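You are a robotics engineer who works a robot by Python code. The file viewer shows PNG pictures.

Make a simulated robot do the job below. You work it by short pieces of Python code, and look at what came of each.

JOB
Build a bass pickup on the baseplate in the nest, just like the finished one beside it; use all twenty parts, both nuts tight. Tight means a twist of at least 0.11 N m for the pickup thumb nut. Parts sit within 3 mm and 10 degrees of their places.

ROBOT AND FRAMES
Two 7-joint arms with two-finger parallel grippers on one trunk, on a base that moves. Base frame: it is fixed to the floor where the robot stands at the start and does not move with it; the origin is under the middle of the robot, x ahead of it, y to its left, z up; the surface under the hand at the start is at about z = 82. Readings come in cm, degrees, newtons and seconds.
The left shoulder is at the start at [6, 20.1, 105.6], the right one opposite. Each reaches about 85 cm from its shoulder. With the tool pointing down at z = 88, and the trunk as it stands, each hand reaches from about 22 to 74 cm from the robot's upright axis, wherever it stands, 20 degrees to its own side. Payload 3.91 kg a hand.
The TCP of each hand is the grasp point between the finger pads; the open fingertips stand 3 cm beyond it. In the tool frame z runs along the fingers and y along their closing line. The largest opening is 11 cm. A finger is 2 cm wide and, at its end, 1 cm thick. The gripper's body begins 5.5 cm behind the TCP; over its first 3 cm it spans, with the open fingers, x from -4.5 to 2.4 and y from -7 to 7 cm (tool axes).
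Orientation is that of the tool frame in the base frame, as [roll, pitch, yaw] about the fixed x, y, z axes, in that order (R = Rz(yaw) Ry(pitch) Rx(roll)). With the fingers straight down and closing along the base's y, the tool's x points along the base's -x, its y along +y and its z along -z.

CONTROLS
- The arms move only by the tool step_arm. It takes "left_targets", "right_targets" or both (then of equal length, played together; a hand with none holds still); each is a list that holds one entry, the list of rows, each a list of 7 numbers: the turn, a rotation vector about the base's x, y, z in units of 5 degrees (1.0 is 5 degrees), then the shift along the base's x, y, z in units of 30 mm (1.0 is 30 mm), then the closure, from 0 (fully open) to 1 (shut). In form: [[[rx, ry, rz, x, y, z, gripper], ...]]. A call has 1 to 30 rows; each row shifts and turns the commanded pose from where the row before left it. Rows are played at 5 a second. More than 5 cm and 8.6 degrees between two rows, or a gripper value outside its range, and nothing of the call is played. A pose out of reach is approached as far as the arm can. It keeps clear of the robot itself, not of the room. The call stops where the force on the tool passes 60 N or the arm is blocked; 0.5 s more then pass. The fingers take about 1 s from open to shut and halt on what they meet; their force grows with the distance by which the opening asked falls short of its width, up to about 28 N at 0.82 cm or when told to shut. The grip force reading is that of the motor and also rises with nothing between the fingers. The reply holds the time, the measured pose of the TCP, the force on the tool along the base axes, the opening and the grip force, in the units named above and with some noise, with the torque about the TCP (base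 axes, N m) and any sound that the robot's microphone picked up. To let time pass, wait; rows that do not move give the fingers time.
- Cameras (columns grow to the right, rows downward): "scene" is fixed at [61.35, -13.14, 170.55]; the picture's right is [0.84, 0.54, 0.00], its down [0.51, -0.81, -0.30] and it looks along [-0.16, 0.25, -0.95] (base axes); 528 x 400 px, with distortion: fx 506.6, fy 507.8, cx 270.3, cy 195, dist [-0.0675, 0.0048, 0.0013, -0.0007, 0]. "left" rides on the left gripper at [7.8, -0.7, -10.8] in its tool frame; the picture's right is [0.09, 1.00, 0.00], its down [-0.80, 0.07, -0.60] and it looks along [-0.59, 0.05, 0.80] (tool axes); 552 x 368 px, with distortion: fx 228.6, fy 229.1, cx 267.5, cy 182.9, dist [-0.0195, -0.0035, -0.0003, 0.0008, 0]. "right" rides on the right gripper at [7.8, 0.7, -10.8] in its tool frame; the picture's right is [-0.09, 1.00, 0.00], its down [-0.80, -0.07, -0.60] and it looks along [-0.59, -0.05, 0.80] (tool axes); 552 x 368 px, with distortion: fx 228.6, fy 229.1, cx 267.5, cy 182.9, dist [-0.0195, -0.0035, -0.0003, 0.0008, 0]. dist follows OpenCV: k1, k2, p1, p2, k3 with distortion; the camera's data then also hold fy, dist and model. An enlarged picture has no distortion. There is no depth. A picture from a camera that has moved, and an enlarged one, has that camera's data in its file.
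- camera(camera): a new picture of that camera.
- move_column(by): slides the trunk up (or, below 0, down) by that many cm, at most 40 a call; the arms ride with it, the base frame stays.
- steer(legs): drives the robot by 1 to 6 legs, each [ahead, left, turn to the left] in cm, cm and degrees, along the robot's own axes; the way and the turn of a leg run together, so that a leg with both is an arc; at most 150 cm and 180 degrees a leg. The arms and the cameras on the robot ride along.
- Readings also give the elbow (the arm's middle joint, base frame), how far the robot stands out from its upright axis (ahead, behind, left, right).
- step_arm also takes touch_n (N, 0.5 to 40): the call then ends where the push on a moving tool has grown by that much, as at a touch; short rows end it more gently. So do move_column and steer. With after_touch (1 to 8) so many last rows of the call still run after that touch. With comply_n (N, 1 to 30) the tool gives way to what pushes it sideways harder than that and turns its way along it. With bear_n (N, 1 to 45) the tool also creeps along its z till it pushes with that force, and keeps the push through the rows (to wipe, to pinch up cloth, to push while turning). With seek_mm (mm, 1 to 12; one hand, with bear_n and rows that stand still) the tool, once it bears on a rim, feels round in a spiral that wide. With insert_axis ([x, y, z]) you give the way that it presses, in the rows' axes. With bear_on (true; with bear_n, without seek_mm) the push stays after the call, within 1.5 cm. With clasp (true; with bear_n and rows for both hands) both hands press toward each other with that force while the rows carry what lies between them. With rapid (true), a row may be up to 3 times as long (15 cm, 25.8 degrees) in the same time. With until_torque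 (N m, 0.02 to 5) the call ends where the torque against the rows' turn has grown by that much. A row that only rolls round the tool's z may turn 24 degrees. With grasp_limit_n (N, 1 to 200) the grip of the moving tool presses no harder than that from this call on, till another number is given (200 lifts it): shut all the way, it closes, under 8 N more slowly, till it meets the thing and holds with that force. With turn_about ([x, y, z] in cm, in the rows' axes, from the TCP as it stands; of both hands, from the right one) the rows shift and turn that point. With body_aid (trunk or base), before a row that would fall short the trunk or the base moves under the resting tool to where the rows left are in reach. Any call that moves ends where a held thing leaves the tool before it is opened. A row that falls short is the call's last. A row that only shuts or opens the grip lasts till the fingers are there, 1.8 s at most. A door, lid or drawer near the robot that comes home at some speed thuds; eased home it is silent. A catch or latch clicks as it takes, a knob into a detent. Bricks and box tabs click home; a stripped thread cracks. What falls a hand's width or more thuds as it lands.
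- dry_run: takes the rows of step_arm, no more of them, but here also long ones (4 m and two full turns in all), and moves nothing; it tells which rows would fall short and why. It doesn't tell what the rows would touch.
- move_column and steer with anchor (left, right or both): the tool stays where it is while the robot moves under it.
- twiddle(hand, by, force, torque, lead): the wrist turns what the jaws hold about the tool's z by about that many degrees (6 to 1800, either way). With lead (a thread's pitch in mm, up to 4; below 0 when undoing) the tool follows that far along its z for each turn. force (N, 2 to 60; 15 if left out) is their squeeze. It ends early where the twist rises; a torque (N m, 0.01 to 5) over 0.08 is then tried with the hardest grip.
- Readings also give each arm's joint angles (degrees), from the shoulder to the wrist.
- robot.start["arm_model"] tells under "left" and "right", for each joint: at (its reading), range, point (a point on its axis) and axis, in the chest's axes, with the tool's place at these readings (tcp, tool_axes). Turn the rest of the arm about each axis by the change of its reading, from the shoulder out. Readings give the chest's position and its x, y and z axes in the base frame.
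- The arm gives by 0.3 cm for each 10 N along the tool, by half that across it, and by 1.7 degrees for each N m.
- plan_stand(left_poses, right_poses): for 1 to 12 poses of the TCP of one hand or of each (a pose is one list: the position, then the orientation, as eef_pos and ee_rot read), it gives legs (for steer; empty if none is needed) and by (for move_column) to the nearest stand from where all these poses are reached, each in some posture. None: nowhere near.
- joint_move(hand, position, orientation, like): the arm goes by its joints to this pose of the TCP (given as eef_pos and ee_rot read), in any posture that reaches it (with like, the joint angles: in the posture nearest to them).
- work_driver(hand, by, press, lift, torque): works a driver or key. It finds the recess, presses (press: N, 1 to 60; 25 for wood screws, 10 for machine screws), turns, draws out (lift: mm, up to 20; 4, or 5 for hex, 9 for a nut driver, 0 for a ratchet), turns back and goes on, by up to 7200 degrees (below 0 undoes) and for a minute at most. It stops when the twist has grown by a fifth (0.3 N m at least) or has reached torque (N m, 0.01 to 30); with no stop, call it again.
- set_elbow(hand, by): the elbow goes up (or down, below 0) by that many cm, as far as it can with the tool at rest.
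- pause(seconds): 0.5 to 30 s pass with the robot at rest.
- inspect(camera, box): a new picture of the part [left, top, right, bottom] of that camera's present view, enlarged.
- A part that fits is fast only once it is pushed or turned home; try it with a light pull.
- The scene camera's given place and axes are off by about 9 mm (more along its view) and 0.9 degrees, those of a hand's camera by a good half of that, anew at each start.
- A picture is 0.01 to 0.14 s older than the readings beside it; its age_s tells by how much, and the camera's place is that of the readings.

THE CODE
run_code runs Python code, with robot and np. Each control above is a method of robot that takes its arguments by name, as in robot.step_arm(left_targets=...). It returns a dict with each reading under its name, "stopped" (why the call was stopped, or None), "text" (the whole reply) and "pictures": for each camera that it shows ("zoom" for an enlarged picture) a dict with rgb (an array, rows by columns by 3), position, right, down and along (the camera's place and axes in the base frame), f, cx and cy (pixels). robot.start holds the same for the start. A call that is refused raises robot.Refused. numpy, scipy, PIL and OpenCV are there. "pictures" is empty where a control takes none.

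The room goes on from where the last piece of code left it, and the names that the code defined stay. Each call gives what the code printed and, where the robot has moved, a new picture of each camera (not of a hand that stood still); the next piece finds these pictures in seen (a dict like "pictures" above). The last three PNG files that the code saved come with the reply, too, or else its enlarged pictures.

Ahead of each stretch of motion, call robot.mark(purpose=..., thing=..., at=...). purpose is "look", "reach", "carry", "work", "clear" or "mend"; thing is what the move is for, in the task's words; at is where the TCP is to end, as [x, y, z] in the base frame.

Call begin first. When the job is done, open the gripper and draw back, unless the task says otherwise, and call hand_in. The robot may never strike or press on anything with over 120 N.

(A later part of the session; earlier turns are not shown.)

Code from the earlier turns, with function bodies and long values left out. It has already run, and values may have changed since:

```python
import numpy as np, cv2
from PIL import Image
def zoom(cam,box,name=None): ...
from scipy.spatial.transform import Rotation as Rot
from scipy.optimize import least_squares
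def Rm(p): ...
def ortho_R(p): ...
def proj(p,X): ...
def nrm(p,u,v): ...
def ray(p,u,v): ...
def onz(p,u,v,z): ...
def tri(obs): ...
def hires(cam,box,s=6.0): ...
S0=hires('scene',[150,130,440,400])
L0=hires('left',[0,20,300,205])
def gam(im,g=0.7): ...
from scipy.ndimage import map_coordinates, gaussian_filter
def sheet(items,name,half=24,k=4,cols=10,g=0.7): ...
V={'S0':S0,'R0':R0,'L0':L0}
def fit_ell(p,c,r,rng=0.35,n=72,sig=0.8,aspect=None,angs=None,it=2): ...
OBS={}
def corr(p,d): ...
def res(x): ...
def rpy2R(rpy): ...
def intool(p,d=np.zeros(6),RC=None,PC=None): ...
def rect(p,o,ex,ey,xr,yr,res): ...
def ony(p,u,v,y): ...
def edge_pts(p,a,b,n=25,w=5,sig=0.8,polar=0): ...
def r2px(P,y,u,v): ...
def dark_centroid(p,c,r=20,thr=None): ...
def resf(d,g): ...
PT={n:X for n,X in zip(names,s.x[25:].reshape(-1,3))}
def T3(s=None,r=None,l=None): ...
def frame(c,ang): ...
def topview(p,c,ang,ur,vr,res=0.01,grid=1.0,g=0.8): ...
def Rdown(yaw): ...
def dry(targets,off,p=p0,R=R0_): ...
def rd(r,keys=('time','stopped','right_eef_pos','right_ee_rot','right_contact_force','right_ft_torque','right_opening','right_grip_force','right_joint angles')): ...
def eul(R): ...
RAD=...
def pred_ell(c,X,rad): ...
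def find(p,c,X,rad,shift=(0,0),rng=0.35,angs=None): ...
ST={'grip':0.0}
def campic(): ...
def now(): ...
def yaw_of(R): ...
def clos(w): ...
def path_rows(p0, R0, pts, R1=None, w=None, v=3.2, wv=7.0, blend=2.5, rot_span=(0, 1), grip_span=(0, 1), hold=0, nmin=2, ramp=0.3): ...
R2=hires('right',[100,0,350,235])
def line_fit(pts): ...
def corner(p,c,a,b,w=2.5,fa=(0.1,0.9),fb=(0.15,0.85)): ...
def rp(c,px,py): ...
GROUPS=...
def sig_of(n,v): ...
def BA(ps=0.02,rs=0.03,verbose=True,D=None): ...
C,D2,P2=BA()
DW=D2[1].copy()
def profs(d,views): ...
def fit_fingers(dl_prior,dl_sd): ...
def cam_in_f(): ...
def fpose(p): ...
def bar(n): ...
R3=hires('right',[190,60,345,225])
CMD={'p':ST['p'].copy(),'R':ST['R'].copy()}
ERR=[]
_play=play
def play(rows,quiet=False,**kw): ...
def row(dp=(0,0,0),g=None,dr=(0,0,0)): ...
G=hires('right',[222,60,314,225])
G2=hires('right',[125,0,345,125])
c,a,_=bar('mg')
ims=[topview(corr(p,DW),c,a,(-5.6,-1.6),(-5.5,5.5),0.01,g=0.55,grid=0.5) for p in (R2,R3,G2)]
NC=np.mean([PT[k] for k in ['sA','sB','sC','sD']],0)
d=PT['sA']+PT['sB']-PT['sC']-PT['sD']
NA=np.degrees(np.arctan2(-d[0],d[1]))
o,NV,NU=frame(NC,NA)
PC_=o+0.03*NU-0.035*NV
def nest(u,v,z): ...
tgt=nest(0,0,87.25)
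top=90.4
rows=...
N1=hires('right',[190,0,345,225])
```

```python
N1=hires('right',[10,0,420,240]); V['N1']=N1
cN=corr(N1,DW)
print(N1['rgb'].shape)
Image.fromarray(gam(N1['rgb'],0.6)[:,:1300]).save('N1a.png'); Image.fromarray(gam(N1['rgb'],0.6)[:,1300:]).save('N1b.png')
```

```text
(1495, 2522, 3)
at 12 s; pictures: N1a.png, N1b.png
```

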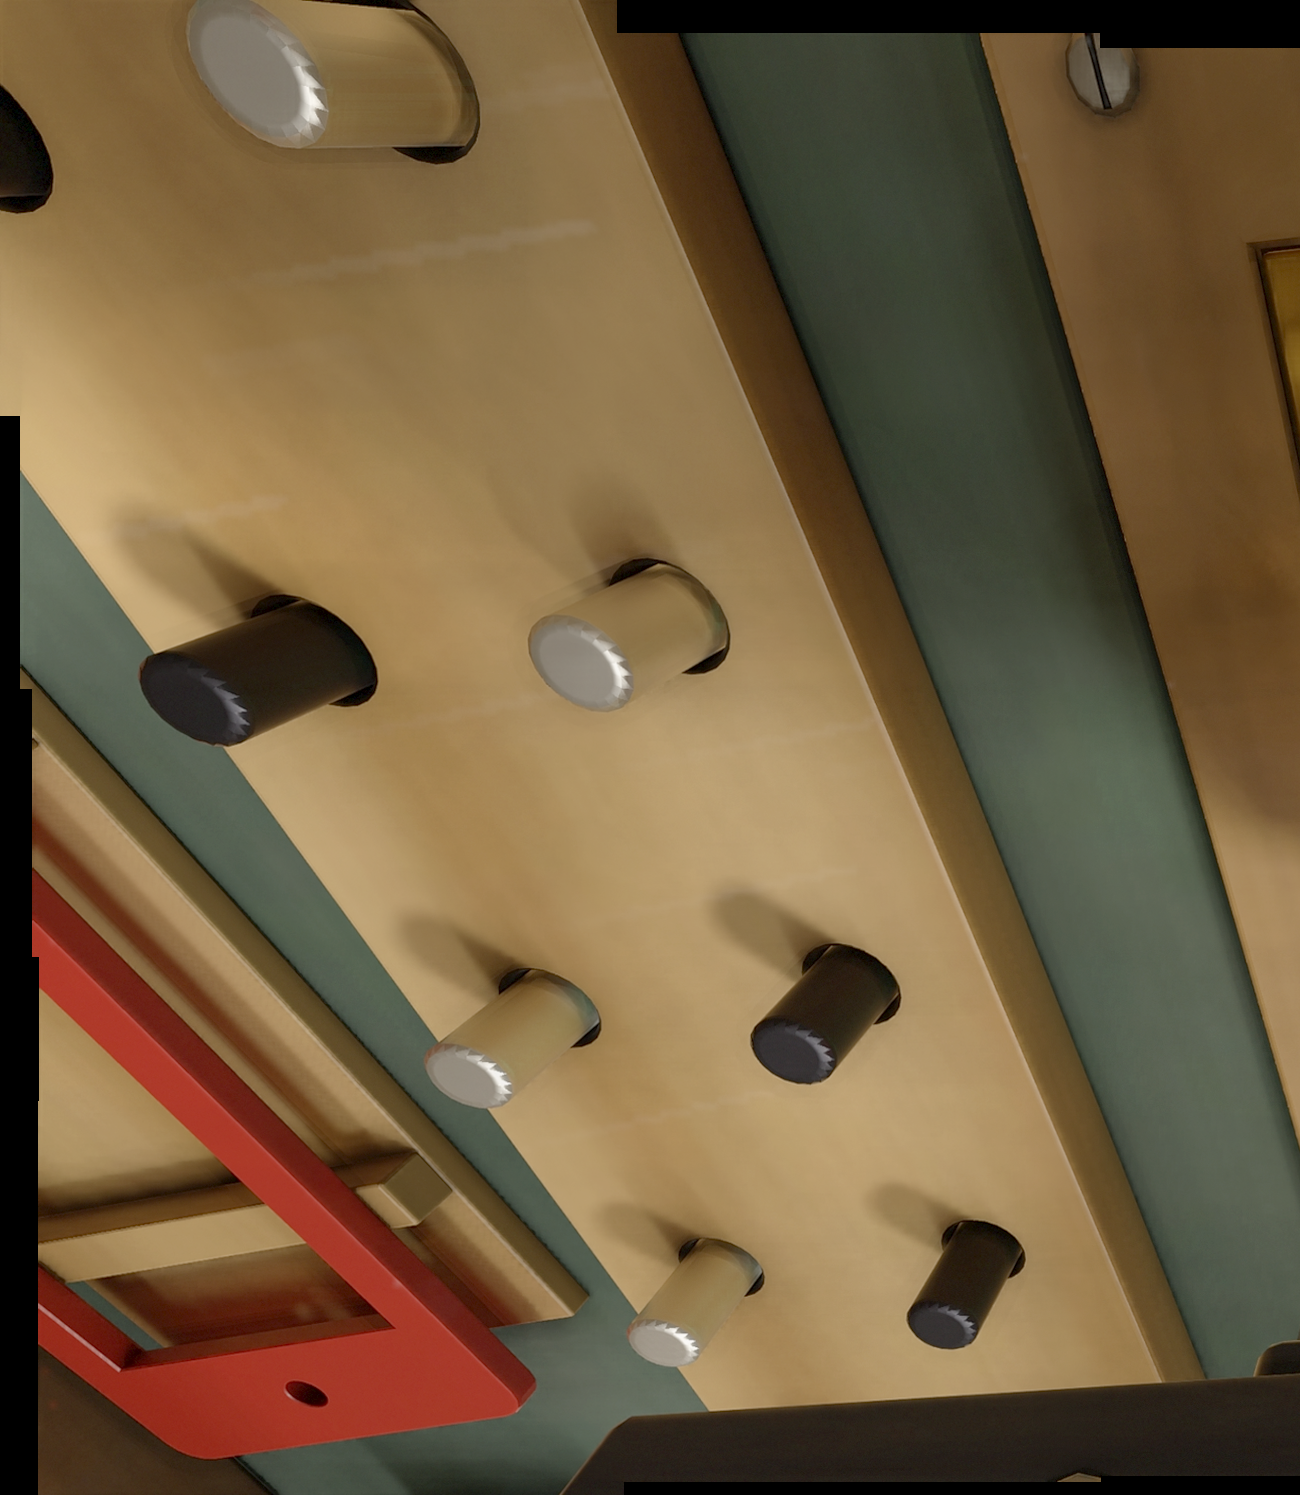

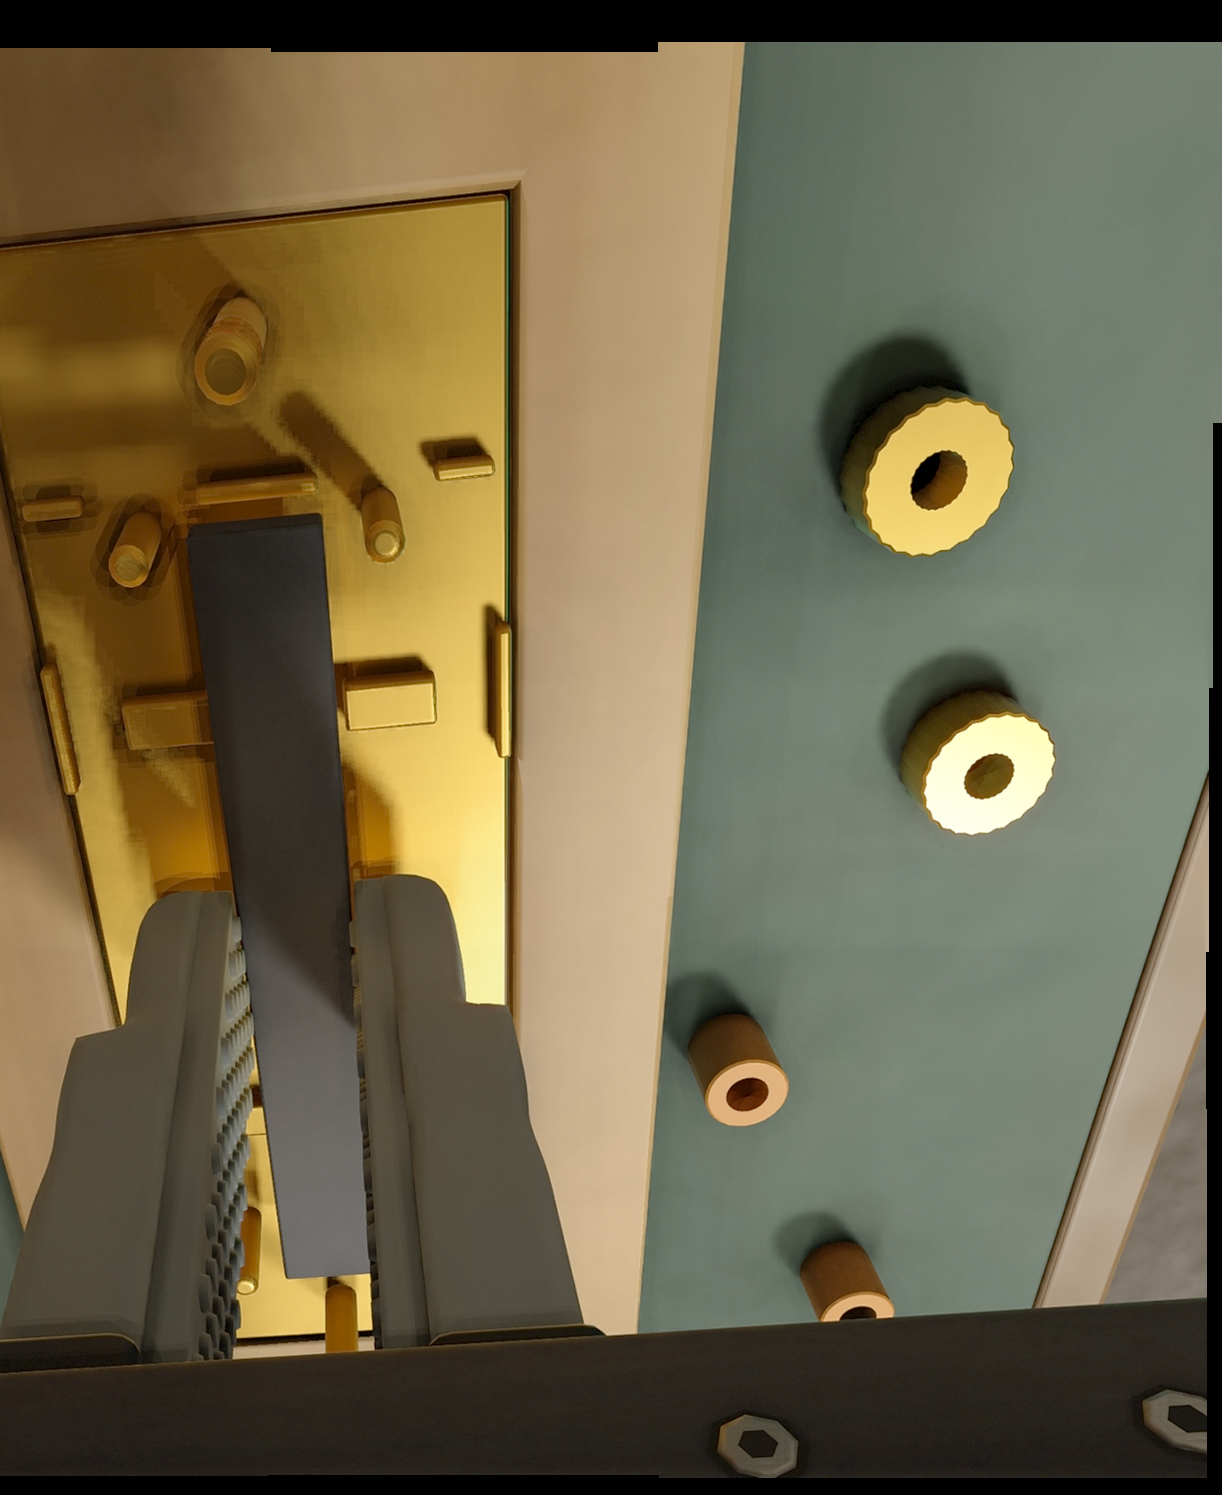

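```python
cS,cR,cL,c1=corr(S0,D2[0]),C['R0'],corr(L0,D2[2]),C['R1']
ps={'pn1':(721,1219),'pn2':(804,1073),'pn3':(885,932),'pn4':(963,795),'pn5':(1039,663),'pf1':(848,1297),'pf2':(930,1149),'pf3':(1009,1005),'pf4':(1086,866),'pf5':(1162,733)}
COL={'pn1':'S','pn2':'S','pn3':'K','pn4':'K','pn5':'S','pf1':'K','pf2':'K','pf3':'S','pf4':'S','pf5':'K'}
items=[]
for n,q in ps.items():
    cc,AA,e=fit_ell(S0,q,11.8,rng=0.2); OBS[(n,'S0')]=cc; PT[n]=onz(cS,*cc,84.89); items.append((S0,cc,AA,n))
for n,q in {'postP':(708.5,566),'postM':(476,947)}.items():
    cc,AA,e=fit_ell(S0,q,5,rng=0.3); OBS[(n,'S0')]=cc; PT[n]=onz(cS,*cc,86.12); items.append((S0,cc,AA,n))
for n,q in {'pinNP':(643.5,606),'pinFP':(714,647),'pinNM':(475,880),'pinFM':(547,923)}.items():
    cc,AA,e=fit_ell(S0,q,3.5,rng=0.4); OBS[(n,'S0')]=cc; PT[n]=onz(cS,*cc,84.7); items.append((S0,cc,AA,n))
for n in ps: RAD[n]=0.345
RAD.update(postP=.15,postM=.15,pinNP=.1,pinFP=.1,pinNM=.1,pinFM=.1,n1=.265,n2=.265,sl1=.27,sl2=.27,rh1=.28,rh2=.28,kb1=.205,kb2=.205,cb1=.205,cb2=.205)
sheet(items,'sh.png',half=20,k=4,cols=8)
items=[]
for n,q in {'n2':(2239,480),'n1':(2289,776),'sl2':(2047,1094),'rh1':(306,1393),'pn2':(576,663),'pn3':(788,1055),'pn4':(939,1329),'pf2':(187,700),'pf3':(464,1078),'pf4':(660,1347),'pn1':(247,71),'postM':(1526,374),'pinNM':(1685,543),'pinFM':(1429,568),'pinFP':(1546,1286)}.items():
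    u,A=pred_ell(cN,PT[n],RAD[n]); cc,AA,e,dv=find(N1,cN,PT[n],RAD[n],shift=np.array(q)-u,rng=0.18); OBS[(n,'N1')]=cc; items.append((N1,cc,AA,f'{n} {dv.round(0)}'))
sheet(items,'sh2.png',half=64,k=2,cols=5,g=0.55)
```

```text
at 12 s; pictures: sh.png, sh2.png
```

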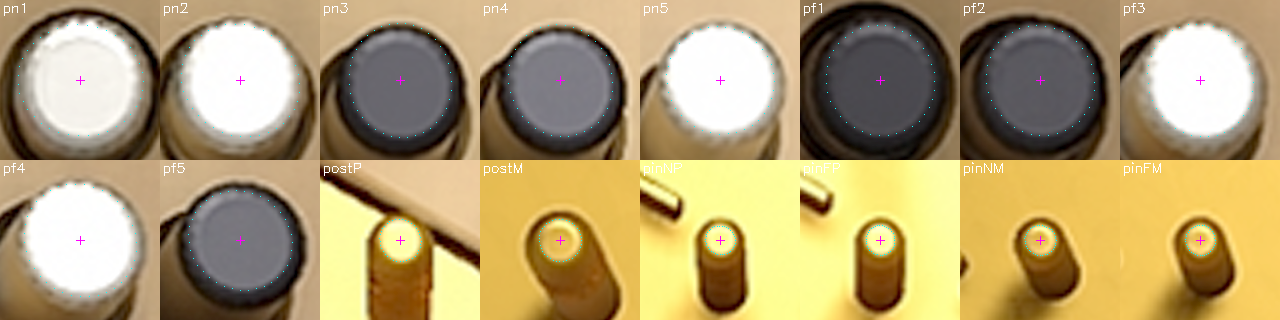

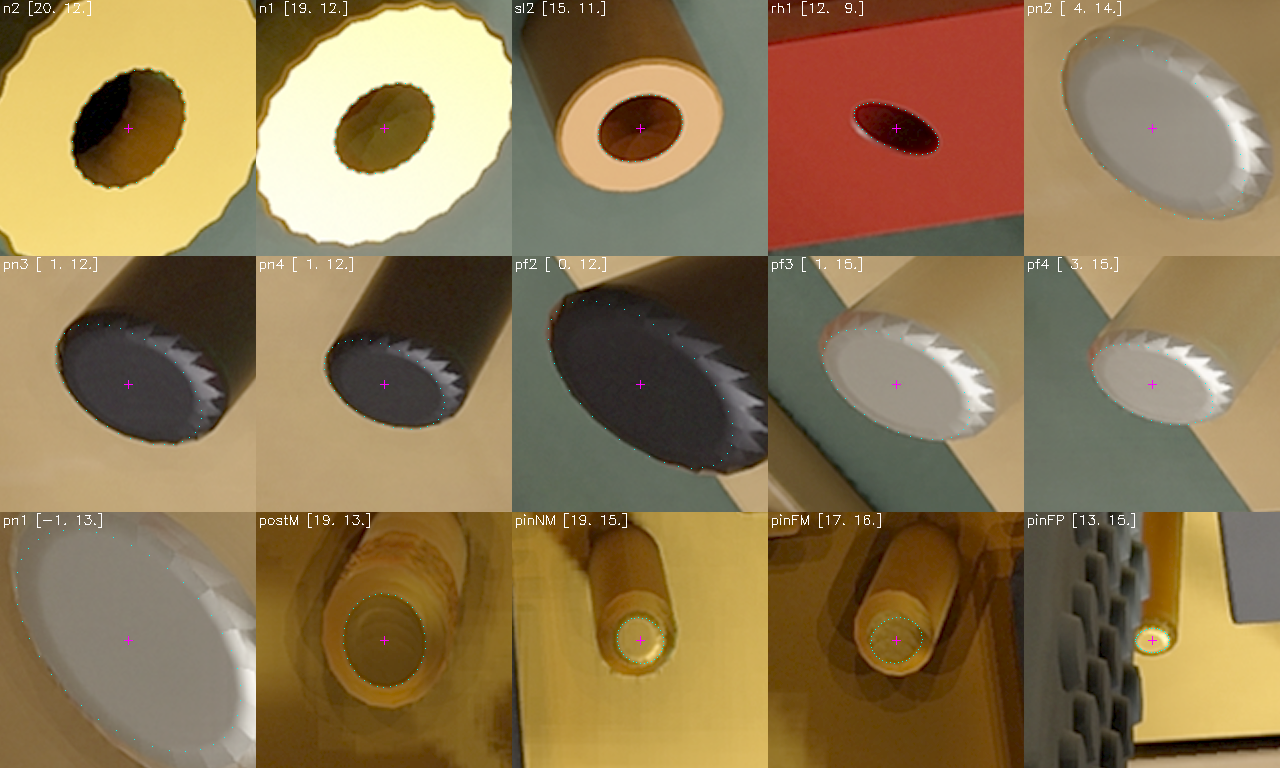

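```python
GROUPS+= [list(ps),['postP','postM'],['pinNP','pinFP','pinNM','pinFM']]
def sig_of(n,v):
    s=0.5
    if n in('sA','sB','sC','sD') or n[0]=='w' or n=='kn': s=0.9
    if n[:2] in('mg','s1','s2'): s=0.8
    if n[:2] in('pn','pf'): s=0.7 if v=='S0' else 1.5
    if v not in('S0','R0','L0','R1'): s*=1.6
    return s
cG=corr(G2,DW); items=[]
for n,sh_ in (('sA',None),('sB',None)):
    u,A=pred_ell(cG,PT[n],.3); cc,AA,e,dv=find(G2,cG,PT[n],.3,shift=(-6,3),rng=0.3); OBS[(n,'G2')]=cc; items.append((G2,cc,AA,f'{n} {dv.round(0)}'))
c,a,_=bar('mg'); o,v_,u_=frame(c,a)
def rp2(px,py): return proj(cG,o+u_*(-5.6+(px-800)*.01)+v_*(-5.5+py*.01))
for n,(x0,y0,y1) in {'s1':(903,144,196),'s2':(867,927,981)}.items():
    for j,(y,yo) in enumerate([(y0,y1),(y1,y0)]):
        q=corner(G2,rp2(x0,y),rp2(1100,y),rp2(x0,yo),w=3); OBS[(f'{n}0{j}','G2')]=q; items.append((G2,q,None,n))
for v,c in (('R0',cR),('L0',cL)):
    for n in ('postP','postM'):
        cc,AA,e,dv=find(V[v],c,PT[n],RAD[n],rng=0.4); items.append((V[v],cc,AA,f'{n} {v} {dv.round(1)}'))
sheet(items,'sh.png',half=48,k=2,cols=5,g=0.55)
C,D3,P3=BA(ps=0.05,rs=0.08,D=D2)
for n in ['sA','sB','sC','sD','postP','postM','pinNP','pinFP','pinNM','pinFM','n1','n2','sl1','sl2','rh1','rh2','kb1','kb2','cb1','cb2','mg00']+list(ps): print(n,P3[n],P3[n]-PT[n])
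```

```text
cost 29.333738366496473 368 198
[[-0.334 -0.02   1.026  0.76   0.168 -0.795]
 [ 0.045  0.077 -0.091 -0.494 -0.093  0.255]
 [-0.115  0.017 -0.004 -0.124 -0.16   0.278]]
sd right [0.057 0.136 0.173 0.092 0.107 0.131]
{'R0': array([ 0.027,  0.005, -0.025, -0.055,  0.028,  0.036]), 'R1': array([-0.032,  0.006,  0.021, -0.   , -0.05 , -0.034]), 'R2': array([ 0.008,  0.025, -0.002, -0.009,  0.035,  0.008]), 'G2': array([ 0.075, -0.005, -0.023,  0.011,  0.015,  0.019]), 'N1': array([-0.079, -0.03 ,  0.027,  0.023, -0.036, -0.013])}
sd pt [0.054 0.056 0.219]
G2 rms 0.4 []
L0 rms 0.29 []
N1 rms 0.61 []
R0 rms 0.25 []
R1 rms 0.49 [('sl1', array([-0.7,  2.1]))]
R2 rms 0.29 []
S0 rms 0.37 []
sA [45.337  7.556 83.545] [-0.097 -0.037  0.126]
sB [52.319  7.887 83.541] [-0.13  -0.056  0.124]
sC [46.078 -9.42  83.542] [-0.163  0.006  0.129]
sD [53.081 -9.105 83.541] [-0.182 -0.019  0.128]
postP [48.903  5.542 86.337] [-0.103 -0.068  0.217]
postM [49.465 -7.031 86.337] [-0.148 -0.024  0.217]
pinNP [47.784  3.808 84.926] [-0.106 -0.057  0.226]
pinFP [50.162  3.918 84.925] [-0.127 -0.065  0.225]
pinNM [48.181 -5.396 84.926] [-0.147 -0.011  0.226]
pinFM [50.579 -5.282 84.927] [-0.156 -0.014  0.227]
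n1 [41.046 -2.053 82.916] [-0.125  0.007  0.14 ]
n2 [42.397 -5.297 82.915] [-0.139  0.011  0.141]
sl1 [40.98   6.486 83.329] [-0.094 -0.017  0.13 ]
sl2 [43.324  2.152 83.325] [-0.116 -0.013  0.13 ]
rh1 [69.786  6.362 83.929] [-0.191 -0.117  0.124]
rh2 [71.688 -6.09  83.928] [-0.233 -0.092  0.124]
kb1 [57.069 13.45  83.552] [-0.116 -0.095  0.101]
kb2 [58.011 22.636 83.549] [-0.088 -0.127  0.1  ]
cb1 [63.086 17.671 83.548] [-0.122 -0.13   0.099]
cb2 [62.627 26.899 83.549] [-0.088 -0.158  0.099]
mg00 [45.635 10.339 84.059] [-0.093 -0.045  0.105]
pn1 [59.04  -9.299 85.19 ] [-0.19  -0.042  0.3  ]
pn2 [58.855 -4.818 85.185] [-0.181 -0.075  0.295]
pn3 [58.642 -0.317 85.186] [-0.15  -0.113  0.296]
pn4 [58.437  4.172 85.185] [-0.132 -0.133  0.295]
pn5 [58.238  8.646 85.186] [-0.13  -0.137  0.296]
pf1 [63.038 -9.119 85.186] [-0.219 -0.061  0.296]
pf2 [62.833 -4.64  85.184] [-0.202 -0.096  0.294]
pf3 [62.627 -0.146 85.186] [-0.182 -0.114  0.296]
pf4 [62.433  4.334 85.185] [-0.167 -0.134  0.295]
pf5 [62.225  8.82  85.186] [-0.151 -0.154  0.296]
at 12 s; pictures: sh.png
```

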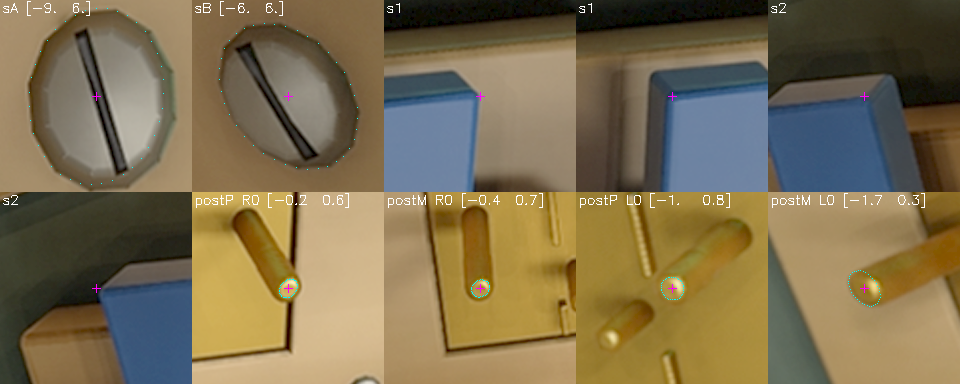

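```python
PT.update(P3); DW=D3[1].copy(); DFIN=fit_fingers(0.09,0.02)
cS,cL=corr(S0,D3[0]),corr(L0,D3[2]); cN=C['N1']
def fp(c):
    PCf,RCf=cam_in_f(); R=ortho_R(c)@RCf.T; return c['position']-R@PCf,R
pp=['postP','postM','pinNP','pinFP','pinNM','pinFM']
PC_=np.mean([PT[k] for k in pp],0); d=(PT['postP']-PT['postM'])*1.4+PT['pinNP']+PT['pinFP']-PT['pinNM']-PT['pinFM']; NA=np.degrees(np.arctan2(-d[0],d[1]))
o,NV,NU=frame(PC_,NA); print(PC_,NA)
def inn(X): X=np.array(X)-PC_; return np.array([X@NU,X@NV,X[2]+PC_[2]])
for k in pp: print(k,inn(PT[k]))
for v in ('G2','N1'):
    t,R=fp(C[v]); print(v,t,eul(R),inn(t))
t,R=fp(cN); print('cmd',CMD['p'],eul(CMD['R']))
zt=t[2]-fp(C['G2'])[0][2]+PT['mg00'][2]; print('magnet top',zt)
Image.fromarray(np.vstack([topview(cN,[*PC_[:2],z],NA,(-7.5,6.5),(-2.8,2.8),0.008,g=0.6,grid=0.5) for z in (83.7,zt)])).save('t1.png')
```

```text
[ 0.039  0.059 -0.075 -0.489 -0.023  0.098  1.002  0.09   3.     2.291 -6.416  4.632  2.543] 1.7389025397625535
[49.179 -0.74  85.396] 2.5440585916490805
postP [ 6.288  0.004 86.337]
postM [-6.297  0.006 86.337]
pinNP [ 4.606 -1.192 84.926]
pinFP [ 4.61   1.189 84.925]
pinNM [-4.607 -1.204 84.926]
pinFM [-4.6    1.197 84.927]
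G2 [47.15  14.916 86.693] [ 179.886    0.015 -101.006] [15.731 -1.332 86.693]
N1 [49.188 -0.72  87.251] [-179.647    0.214  -87.416] [ 0.02   0.01  87.251]
cmd [49.31  -0.716 87.25 ] [180.      0.    -87.273]
magnet top 84.6171028061988
at 12 s; pictures: t1.png
```

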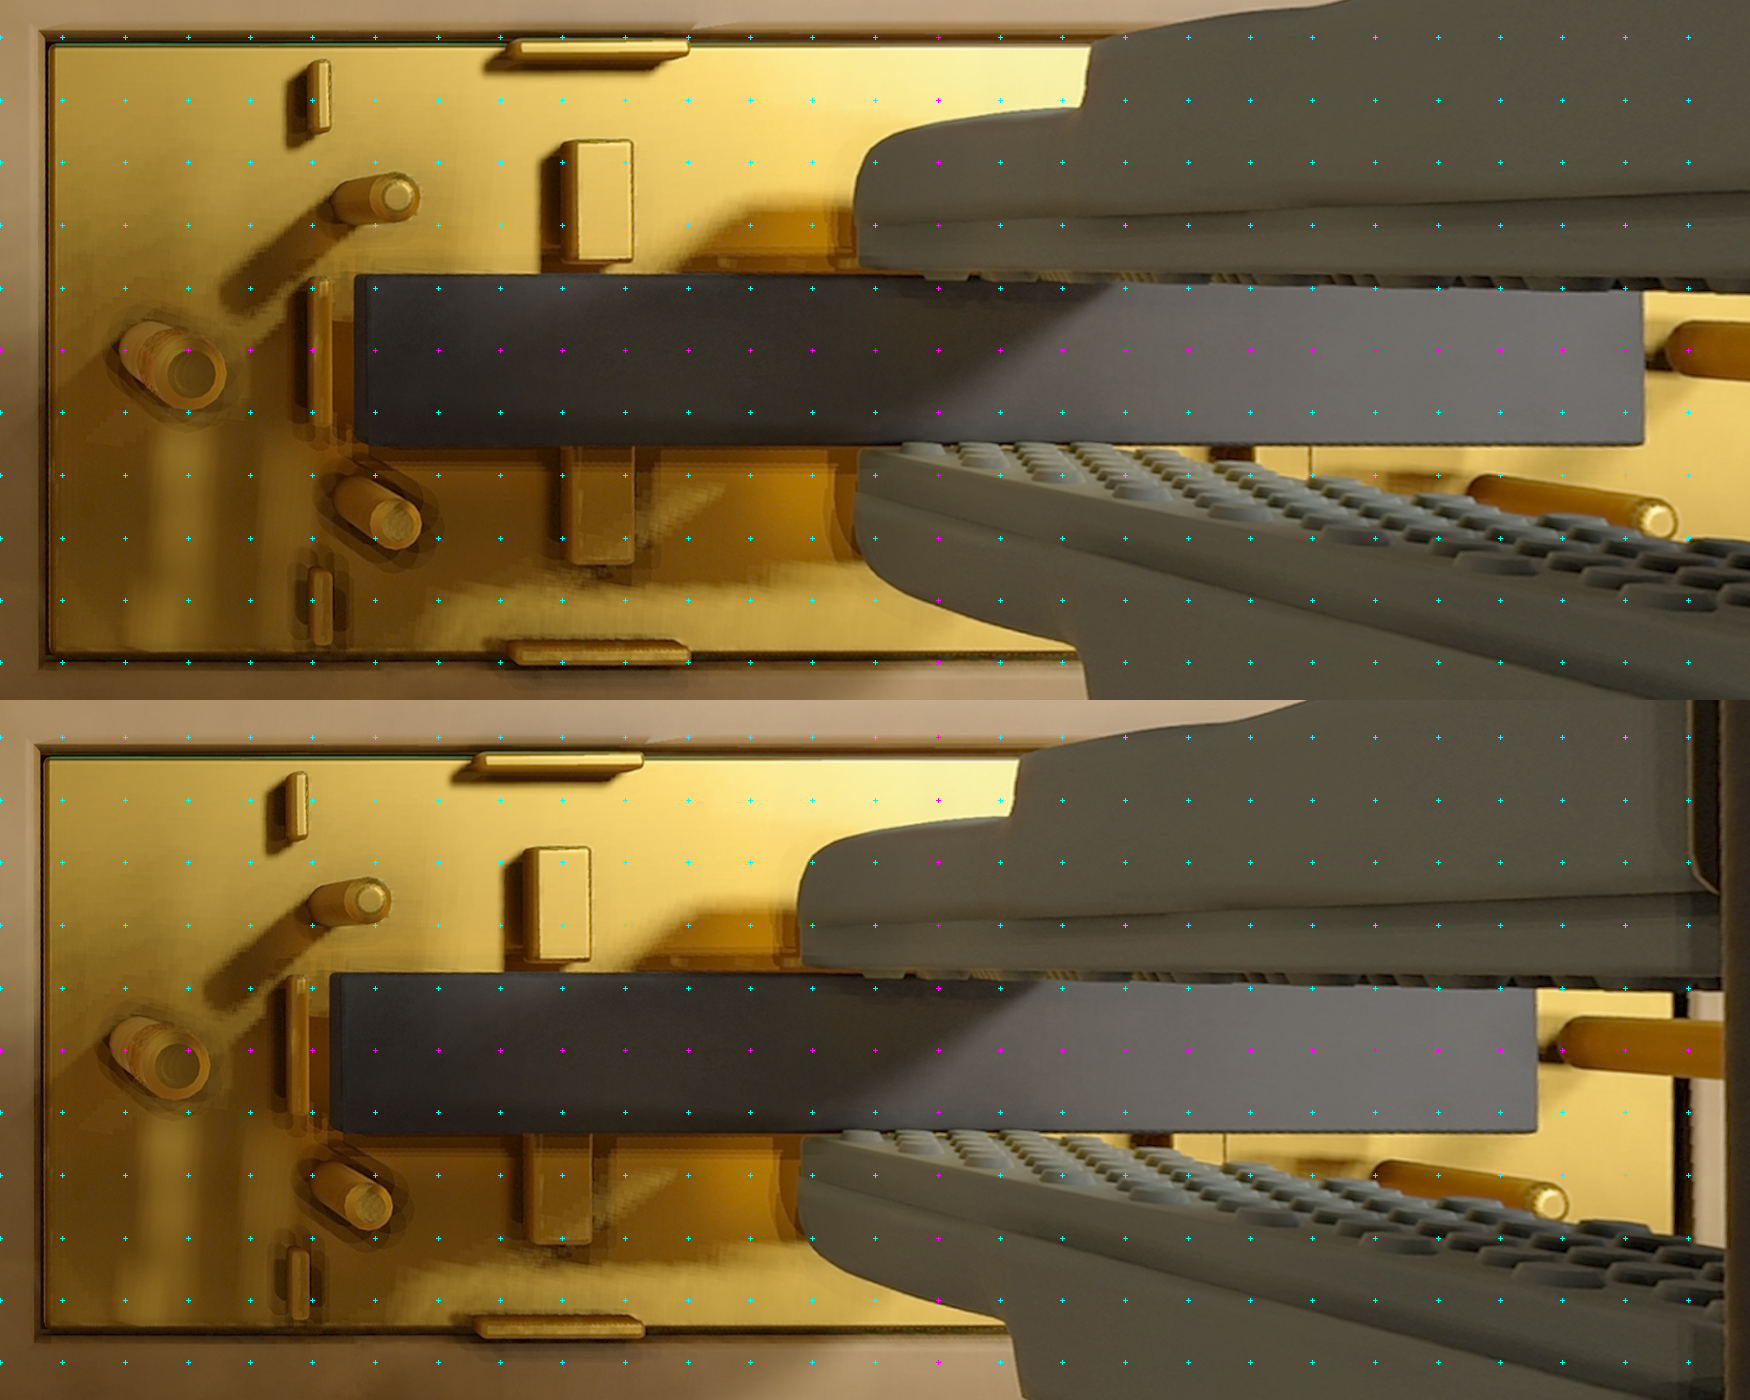

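```python
def nest(u,v,z): q=PC_+u*NU+v*NV; q[2]=z; return q
CMD['p'],CMD['R']=fp(cN); CMD['p']=CMD['p'].copy()
PAIRS=[];ERR=[]
dp=-0.02*NU-0.02*NV
rows=[row(dp+[0,0,-0.2],dr=(-0.2,0.25,0.05))]+[row((0,0,-0.15))]*2+[row((0,0,-0.08))]*4+[row()]*2
r=play(rows,touch_n=3); print(r['text'][:300])
G=hires('right',[215,20,320,225]); Image.fromarray(gam(G['rgb'],0.6)).save('G.png')
```

```text
t=14.1 n=9 stop=stopped in row 7 (right hand): the force on the tool changed by as much as was asked; the commanded pose now lies on the row's line, as far along as the tool got pos=[49.116 -0.91  86.479] rot=[179.752  -0.034 -87.467] e=[-0.053 -0.169  0.048] er=[-0.075  0.339 -0.1  ]
   F=[1.3, 0.8, -1.1] T=[0.0, 0.03, -0.03] open=1.22 gf=14.1
   {'stopped in row 7 (right hand)': "the force on the tool changed by as much as was asked; the commanded pose now lies on the row's line, as far along as the tool got"}
time: 14.1
left_eef_pos: [52.96, 35.72, 114.1]
left_ee_rot: [180.0, -0.1, -179.8]
left_contact_force: [0.1, 0.2, -0.5]
left_ft_torque: [-0.01, 0.02, 0.02]
left_opening: 11.0
left_grip_force: 0.1
left_joint angles: [-12.6, 14.2, 0.0, 84.9, -19.6, 85.6, 15.0]
left_elbow: [22.64, 43.8, 137.13]
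right_ee
at 14 s; pictures: scene, right, G.png
```

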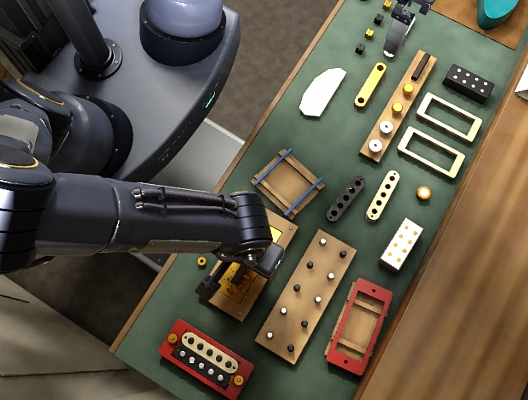

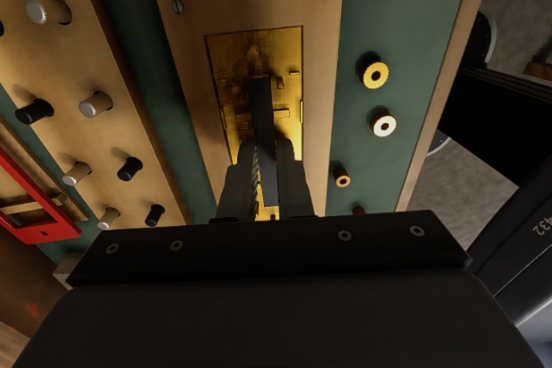

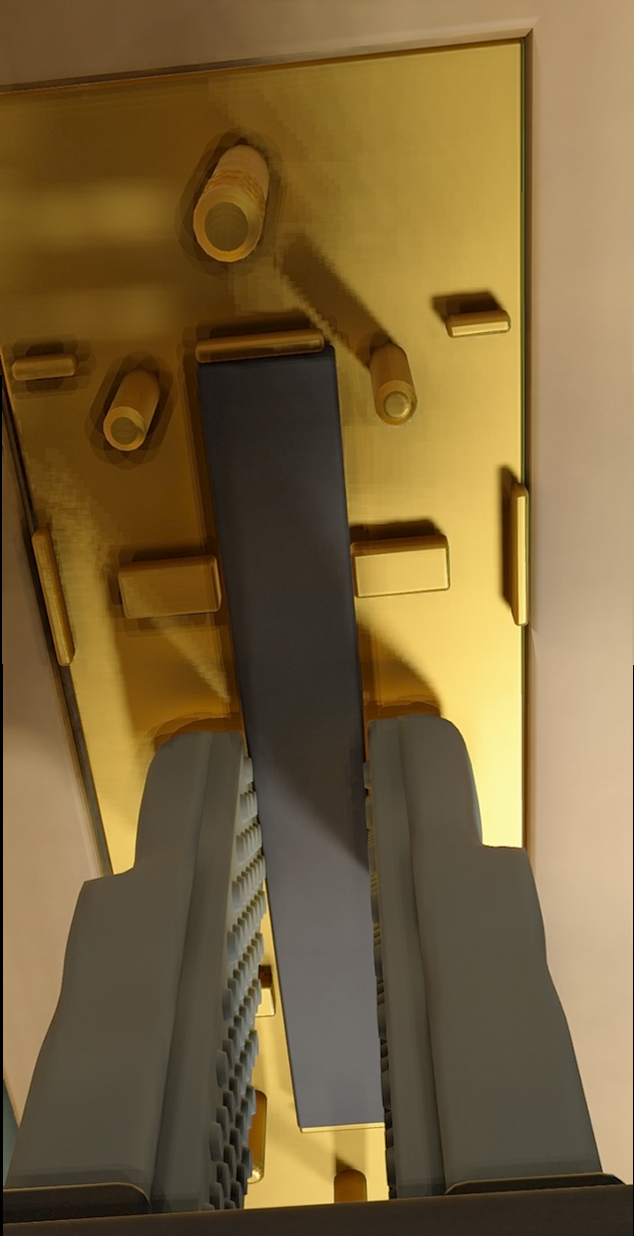

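```python
def gradim(p):
    if '_g' not in p:
        s=gaussian_filter(np.sqrt(p['rgb'].astype(np.float32)+4),(1.2,1.2,0))
        p['_g']=(np.gradient(s,axis=1),np.gradient(s,axis=0))
    return p['_g']
def ell_score(p,u,A,R=28,n=48):
    gx,gy=gradim(p); th=np.linspace(0,2*np.pi,n,endpoint=False); E=u+(A@np.stack([np.cos(th),np.sin(th)])).T
    N=(np.linalg.inv(A).T@np.stack([np.cos(th),np.sin(th)])).T; N/=np.linalg.norm(N,axis=1)[:,None]
    d=np.arange(-R,R+1); S=np.zeros((2*R+1,2*R+1)); H,W=gx.shape[:2]
    for e,nn in zip(E,N):
        xs=np.clip(int(round(e[0]))+d,0,W-1); ys=np.clip(int(round(e[1]))+d,0,H-1)
        S+=np.sqrt(np.linalg.norm(gx[np.ix_(ys,xs)]*nn[0]+gy[np.ix_(ys,xs)]*nn[1],axis=-1))
    return S/n
def locate(p,c,X,rad,R=28,rng=0.15):
    u,A=pred_ell(c,X,rad); S=ell_score(p,u,A,R); j,i=np.unravel_index(S.argmax(),S.shape)
    return find(p,c,X,rad,shift=(i-R,j-R),rng=rng)
def pnp(p,feats,R=28,show=None,ps=0.08,rs=0.1,extra=()):
    c=corr(p,DW); H,W=p['rgb'].shape[:2]; fs=[]
    for n in feats:
        u,A=pred_ell(c,PT[n],RAD[n])
        if 15<u[0]<W-15 and 15<u[1]<H-15: fs.append((n,u,A))
    S=sum(gaussian_filter(ell_score(p,u,A,R),1.5) for n,u,A in fs); j,i=np.unravel_index(S.argmax(),S.shape); sh=np.array([i-R,j-R],float)
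    ob=[];items=[]
    for n,u,A in fs:
        S=ell_score(p,u+sh,A,6); j,i=np.unravel_index(S.argmax(),S.shape)
        cc,AA,e,dv=find(p,c,PT[n],RAD[n],shift=sh+(i-6,j-6),rng=0.15); ob.append((n,cc,2.5 if n[:2] in('pn','pf') else 1.0)); items.append((p,cc,AA,n))
    ob+=list(extra)
    f=lambda d:np.concatenate([((proj(corr(c,d),np.array([PT[n] for n,_,_ in ob]))-np.array([o[1] for o in ob]))/np.array([o[2] for o in ob])[:,None]).ravel(),d[:3]/ps,d[3:]/rs])
    s=least_squares(f,np.zeros(6),loss='soft_l1',f_scale=1.5)
    print('pnp',s.x.round(3),{o[0]:tuple(np.round(e*o[2],1).tolist()) for o,e in zip(ob,s.fun[:-6].reshape(-1,2))})
    if show: sheet(items,show,half=48,k=2,cols=min(8,len(items)),g=0.55)
    return corr(c,s.x)
RAD.update(postM=.165,postP=.165,pinNM=.105,pinFM=.105,pinNP=.105,pinFP=.105)
cg=pnp(G,['postM','pinNM','pinFM'])
t,R=fp(cg); print(t,eul(R),inn(t))
zt=t[2]-2.634; print(zt)
Image.fromarray(topview(cg,[*PC_[:2],zt],NA,(-7,6),(-2.8,2.8),0.008,g=0.6,grid=0.5)).save('t1.png')
```

```text
pnp [-0.029  0.147 -0.003 -0.008 -0.079  0.06 ] {'postM': (0.8, 0.5), 'pinNM': (0.5, 1.0), 'pinFM': (-2.9, -2.6)}
[49.169 -0.795 86.571] [179.781  -0.029 -87.562] [-0.054 -0.012 86.571]
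83.9365045770214
at 14 s; pictures: t1.png
```

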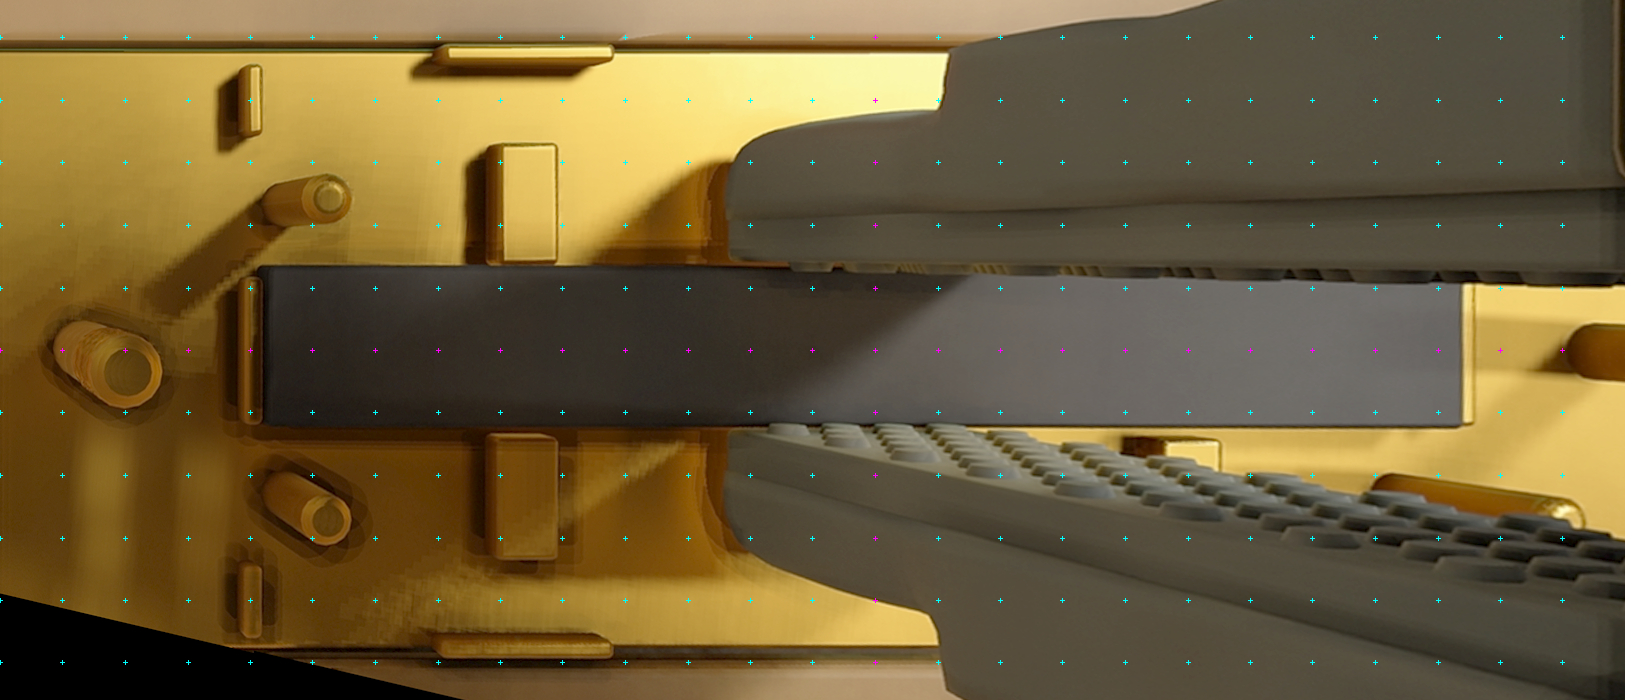

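```python
CMD['p']=np.array([49.168,-0.765,86.56]); CMD['R']=Rdown(-87.45)
def mark(purpose,thing,at): robot.mark(purpose=purpose,thing=thing,at=[round(float(x),2) for x in at])
def release(w,thing,dp=(0,0,0),**kw):
    mark('clear',thing,CMD['p']+dp)
    return play([row(dp,g=clos(w))],**kw)
def arc(tgt,top,yaw=None,w=None,hold=2,v=3.0,**kw):
    R1=None if yaw is None else Rdown(yaw)
    k=dict(rot_span=(0.15,0.8),grip_span=(0.2,0.6)); k.update(kw)
    return path_rows(CMD['p'],CMD['R'],[[*CMD['p'][:2],top],[*tgt[:2],top],tgt],R1,w=w,v=v,hold=hold,**k)
r=release(1.9,'magnet')
c,a,L=bar('s2'); print(c,a,L,bar('s1'))
tgt=np.array([c[0],c[1],86.76]); mark('reach','blue spacer strip',tgt)
r=play(arc(tgt,90.4,a-90))
G=hires('right',[215,50,320,225]); cg=corr(G,DW)
Image.fromarray(topview(cg,c,a,(-5.5,5.5),(-1.5,1.5),0.008,g=0.55,grid=0.5)).save('t1.png')
t,R=fp(cg); o,v_,u_=frame(c,a); print((t-c)@u_,(t-c)@v_,t[2])
```

```text
t=14.8 n=1 stop=None pos=[49.158 -0.751 86.558] rot=[179.812  -0.046 -87.399] e=[-0.01   0.014 -0.002] er=[-0.055  0.186  0.051]
   F=[0.0, 0.8, 0.4] T=[0.01, 0.0, -0.01] open=1.93 gf=0.0
   {'left_mean force': [0.04, -0.09, 0.0], 'right_mean force': [0.44, -0.02, -0.15]}
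[51.024 13.987 84.061] -11.005127619073997 9.558530306279708 (array([43.422, 15.857, 84.06 ]), np.float64(-11.032053401972073), np.float64(9.54703679631853))
t=17.3 n=12 stop=None pos=[50.792 13.995 86.718] rot=[ 179.915   -0.13  -100.734] e=[-0.232  0.008 -0.042] er=[-0.112  0.108  0.271]
   F=[0.5, -0.5, 0.4] T=[0.0, 0.0, -0.02] open=1.93 gf=0.0
   {'left_mean force': [-0.03, 0.0, 0.29], 'right_mean force': [0.49, 0.13, -0.48]}
-0.036571740682705876 -0.22888866846002723 86.71820881847928
at 17 s; pictures: scene, right, t1.png
```

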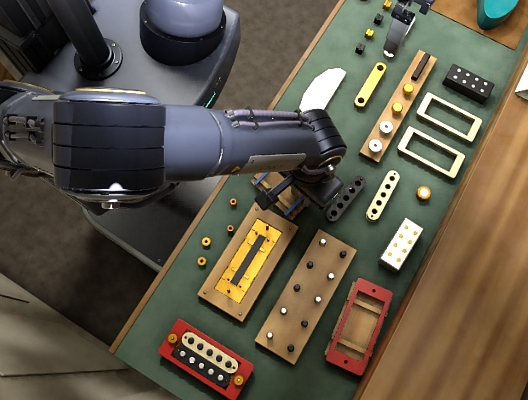

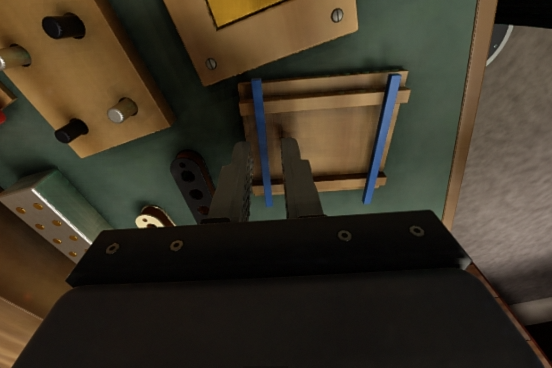

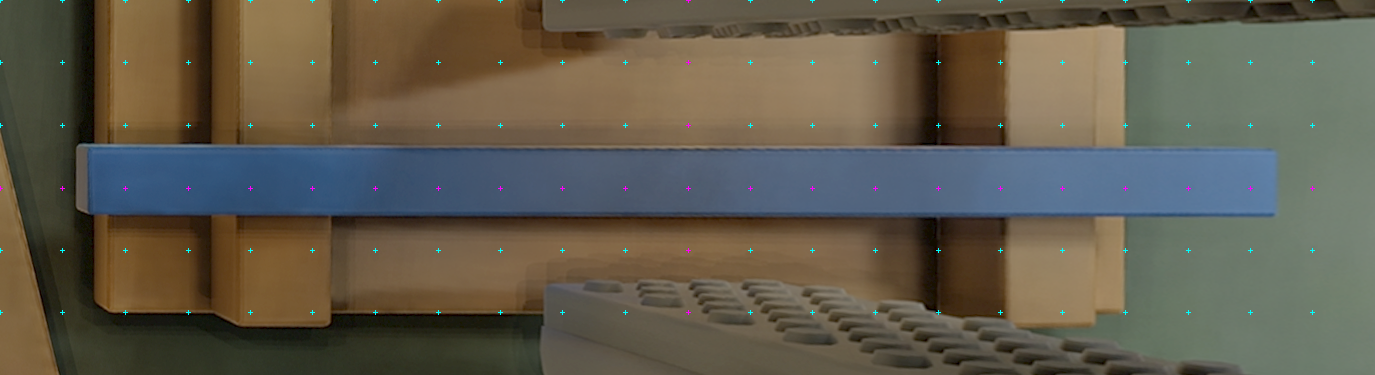

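```python
r=play([row(0.15*v_+[0,0,-0.03]),row(g=1),row(),row()][:1]+[row(g=1)]*2,grasp_limit_n=15)
if 0.3<r['right_opening']<0.6:
    tgt=nest(0,2.03,87.3); mark('carry','blue spacer strip',nest(0,2.03,86.6))
    r=play(arc(tgt,90.4,NA-90,hold=3))
    G=hires('right',[190,0,420,225]); cg=pnp(G,['postM','pinNM','pinFM','n1','n2','sl2'],show='sh.png')
    t,R=fp(cg); print(t,eul(R),inn(t))
    zt=t[2]-2.70
    Image.fromarray(np.vstack([topview(cg,nest(0,2.0,z),NA,(-5.5,6),(-1.7,1.1),0.008,g=0.6,grid=0.5) for z in (83.72,zt)])).save('t1.png')
```

```text
t=19.1 n=3 stop=None pos=[51.027 13.95  86.791] rot=[-179.959    0.026 -100.702] e=[-0.144 -0.008  0.061] er=[ 0.018 -0.045  0.303]
   F=[0.4, 0.8, 2.4] T=[-0.06, -0.02, -0.01] open=0.45 gf=13.9
   {'left_mean force': [-0.03, -0.12, -0.11], 'right_mean force': [0.23, 0.41, 1.5]}
t=21.6 n=12 stop=None pos=[51.304 -0.545 87.439] rot=[179.893  -0.125 -87.251] e=[0.097 0.105 0.139] er=[-0.13   0.101  0.205]
   F=[0.0, 0.0, 0.4] T=[-0.01, 0.02, 0.01] open=0.45 gf=14.5
   {'left_mean force': [0.12, -0.01, 0.14], 'right_mean force': [0.07, -0.03, 0.14]}
pnp [ 0.129  0.017 -0.063  0.193  0.165 -0.171] {'postM': (0.4, 0.0), 'pinNM': (-0.4, 0.5), 'pinFM': (-0.6, 0.9), 'n1': (-0.2, -0.4), 'n2': (1.4, -0.4), 'sl2': (-0.2, -1.0)}
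[51.135 -0.598 87.474] [179.845  -0.314 -87.014] [ 0.055  1.96  87.474]
at 22 s; pictures: scene, right, sh.png, t1.png
```

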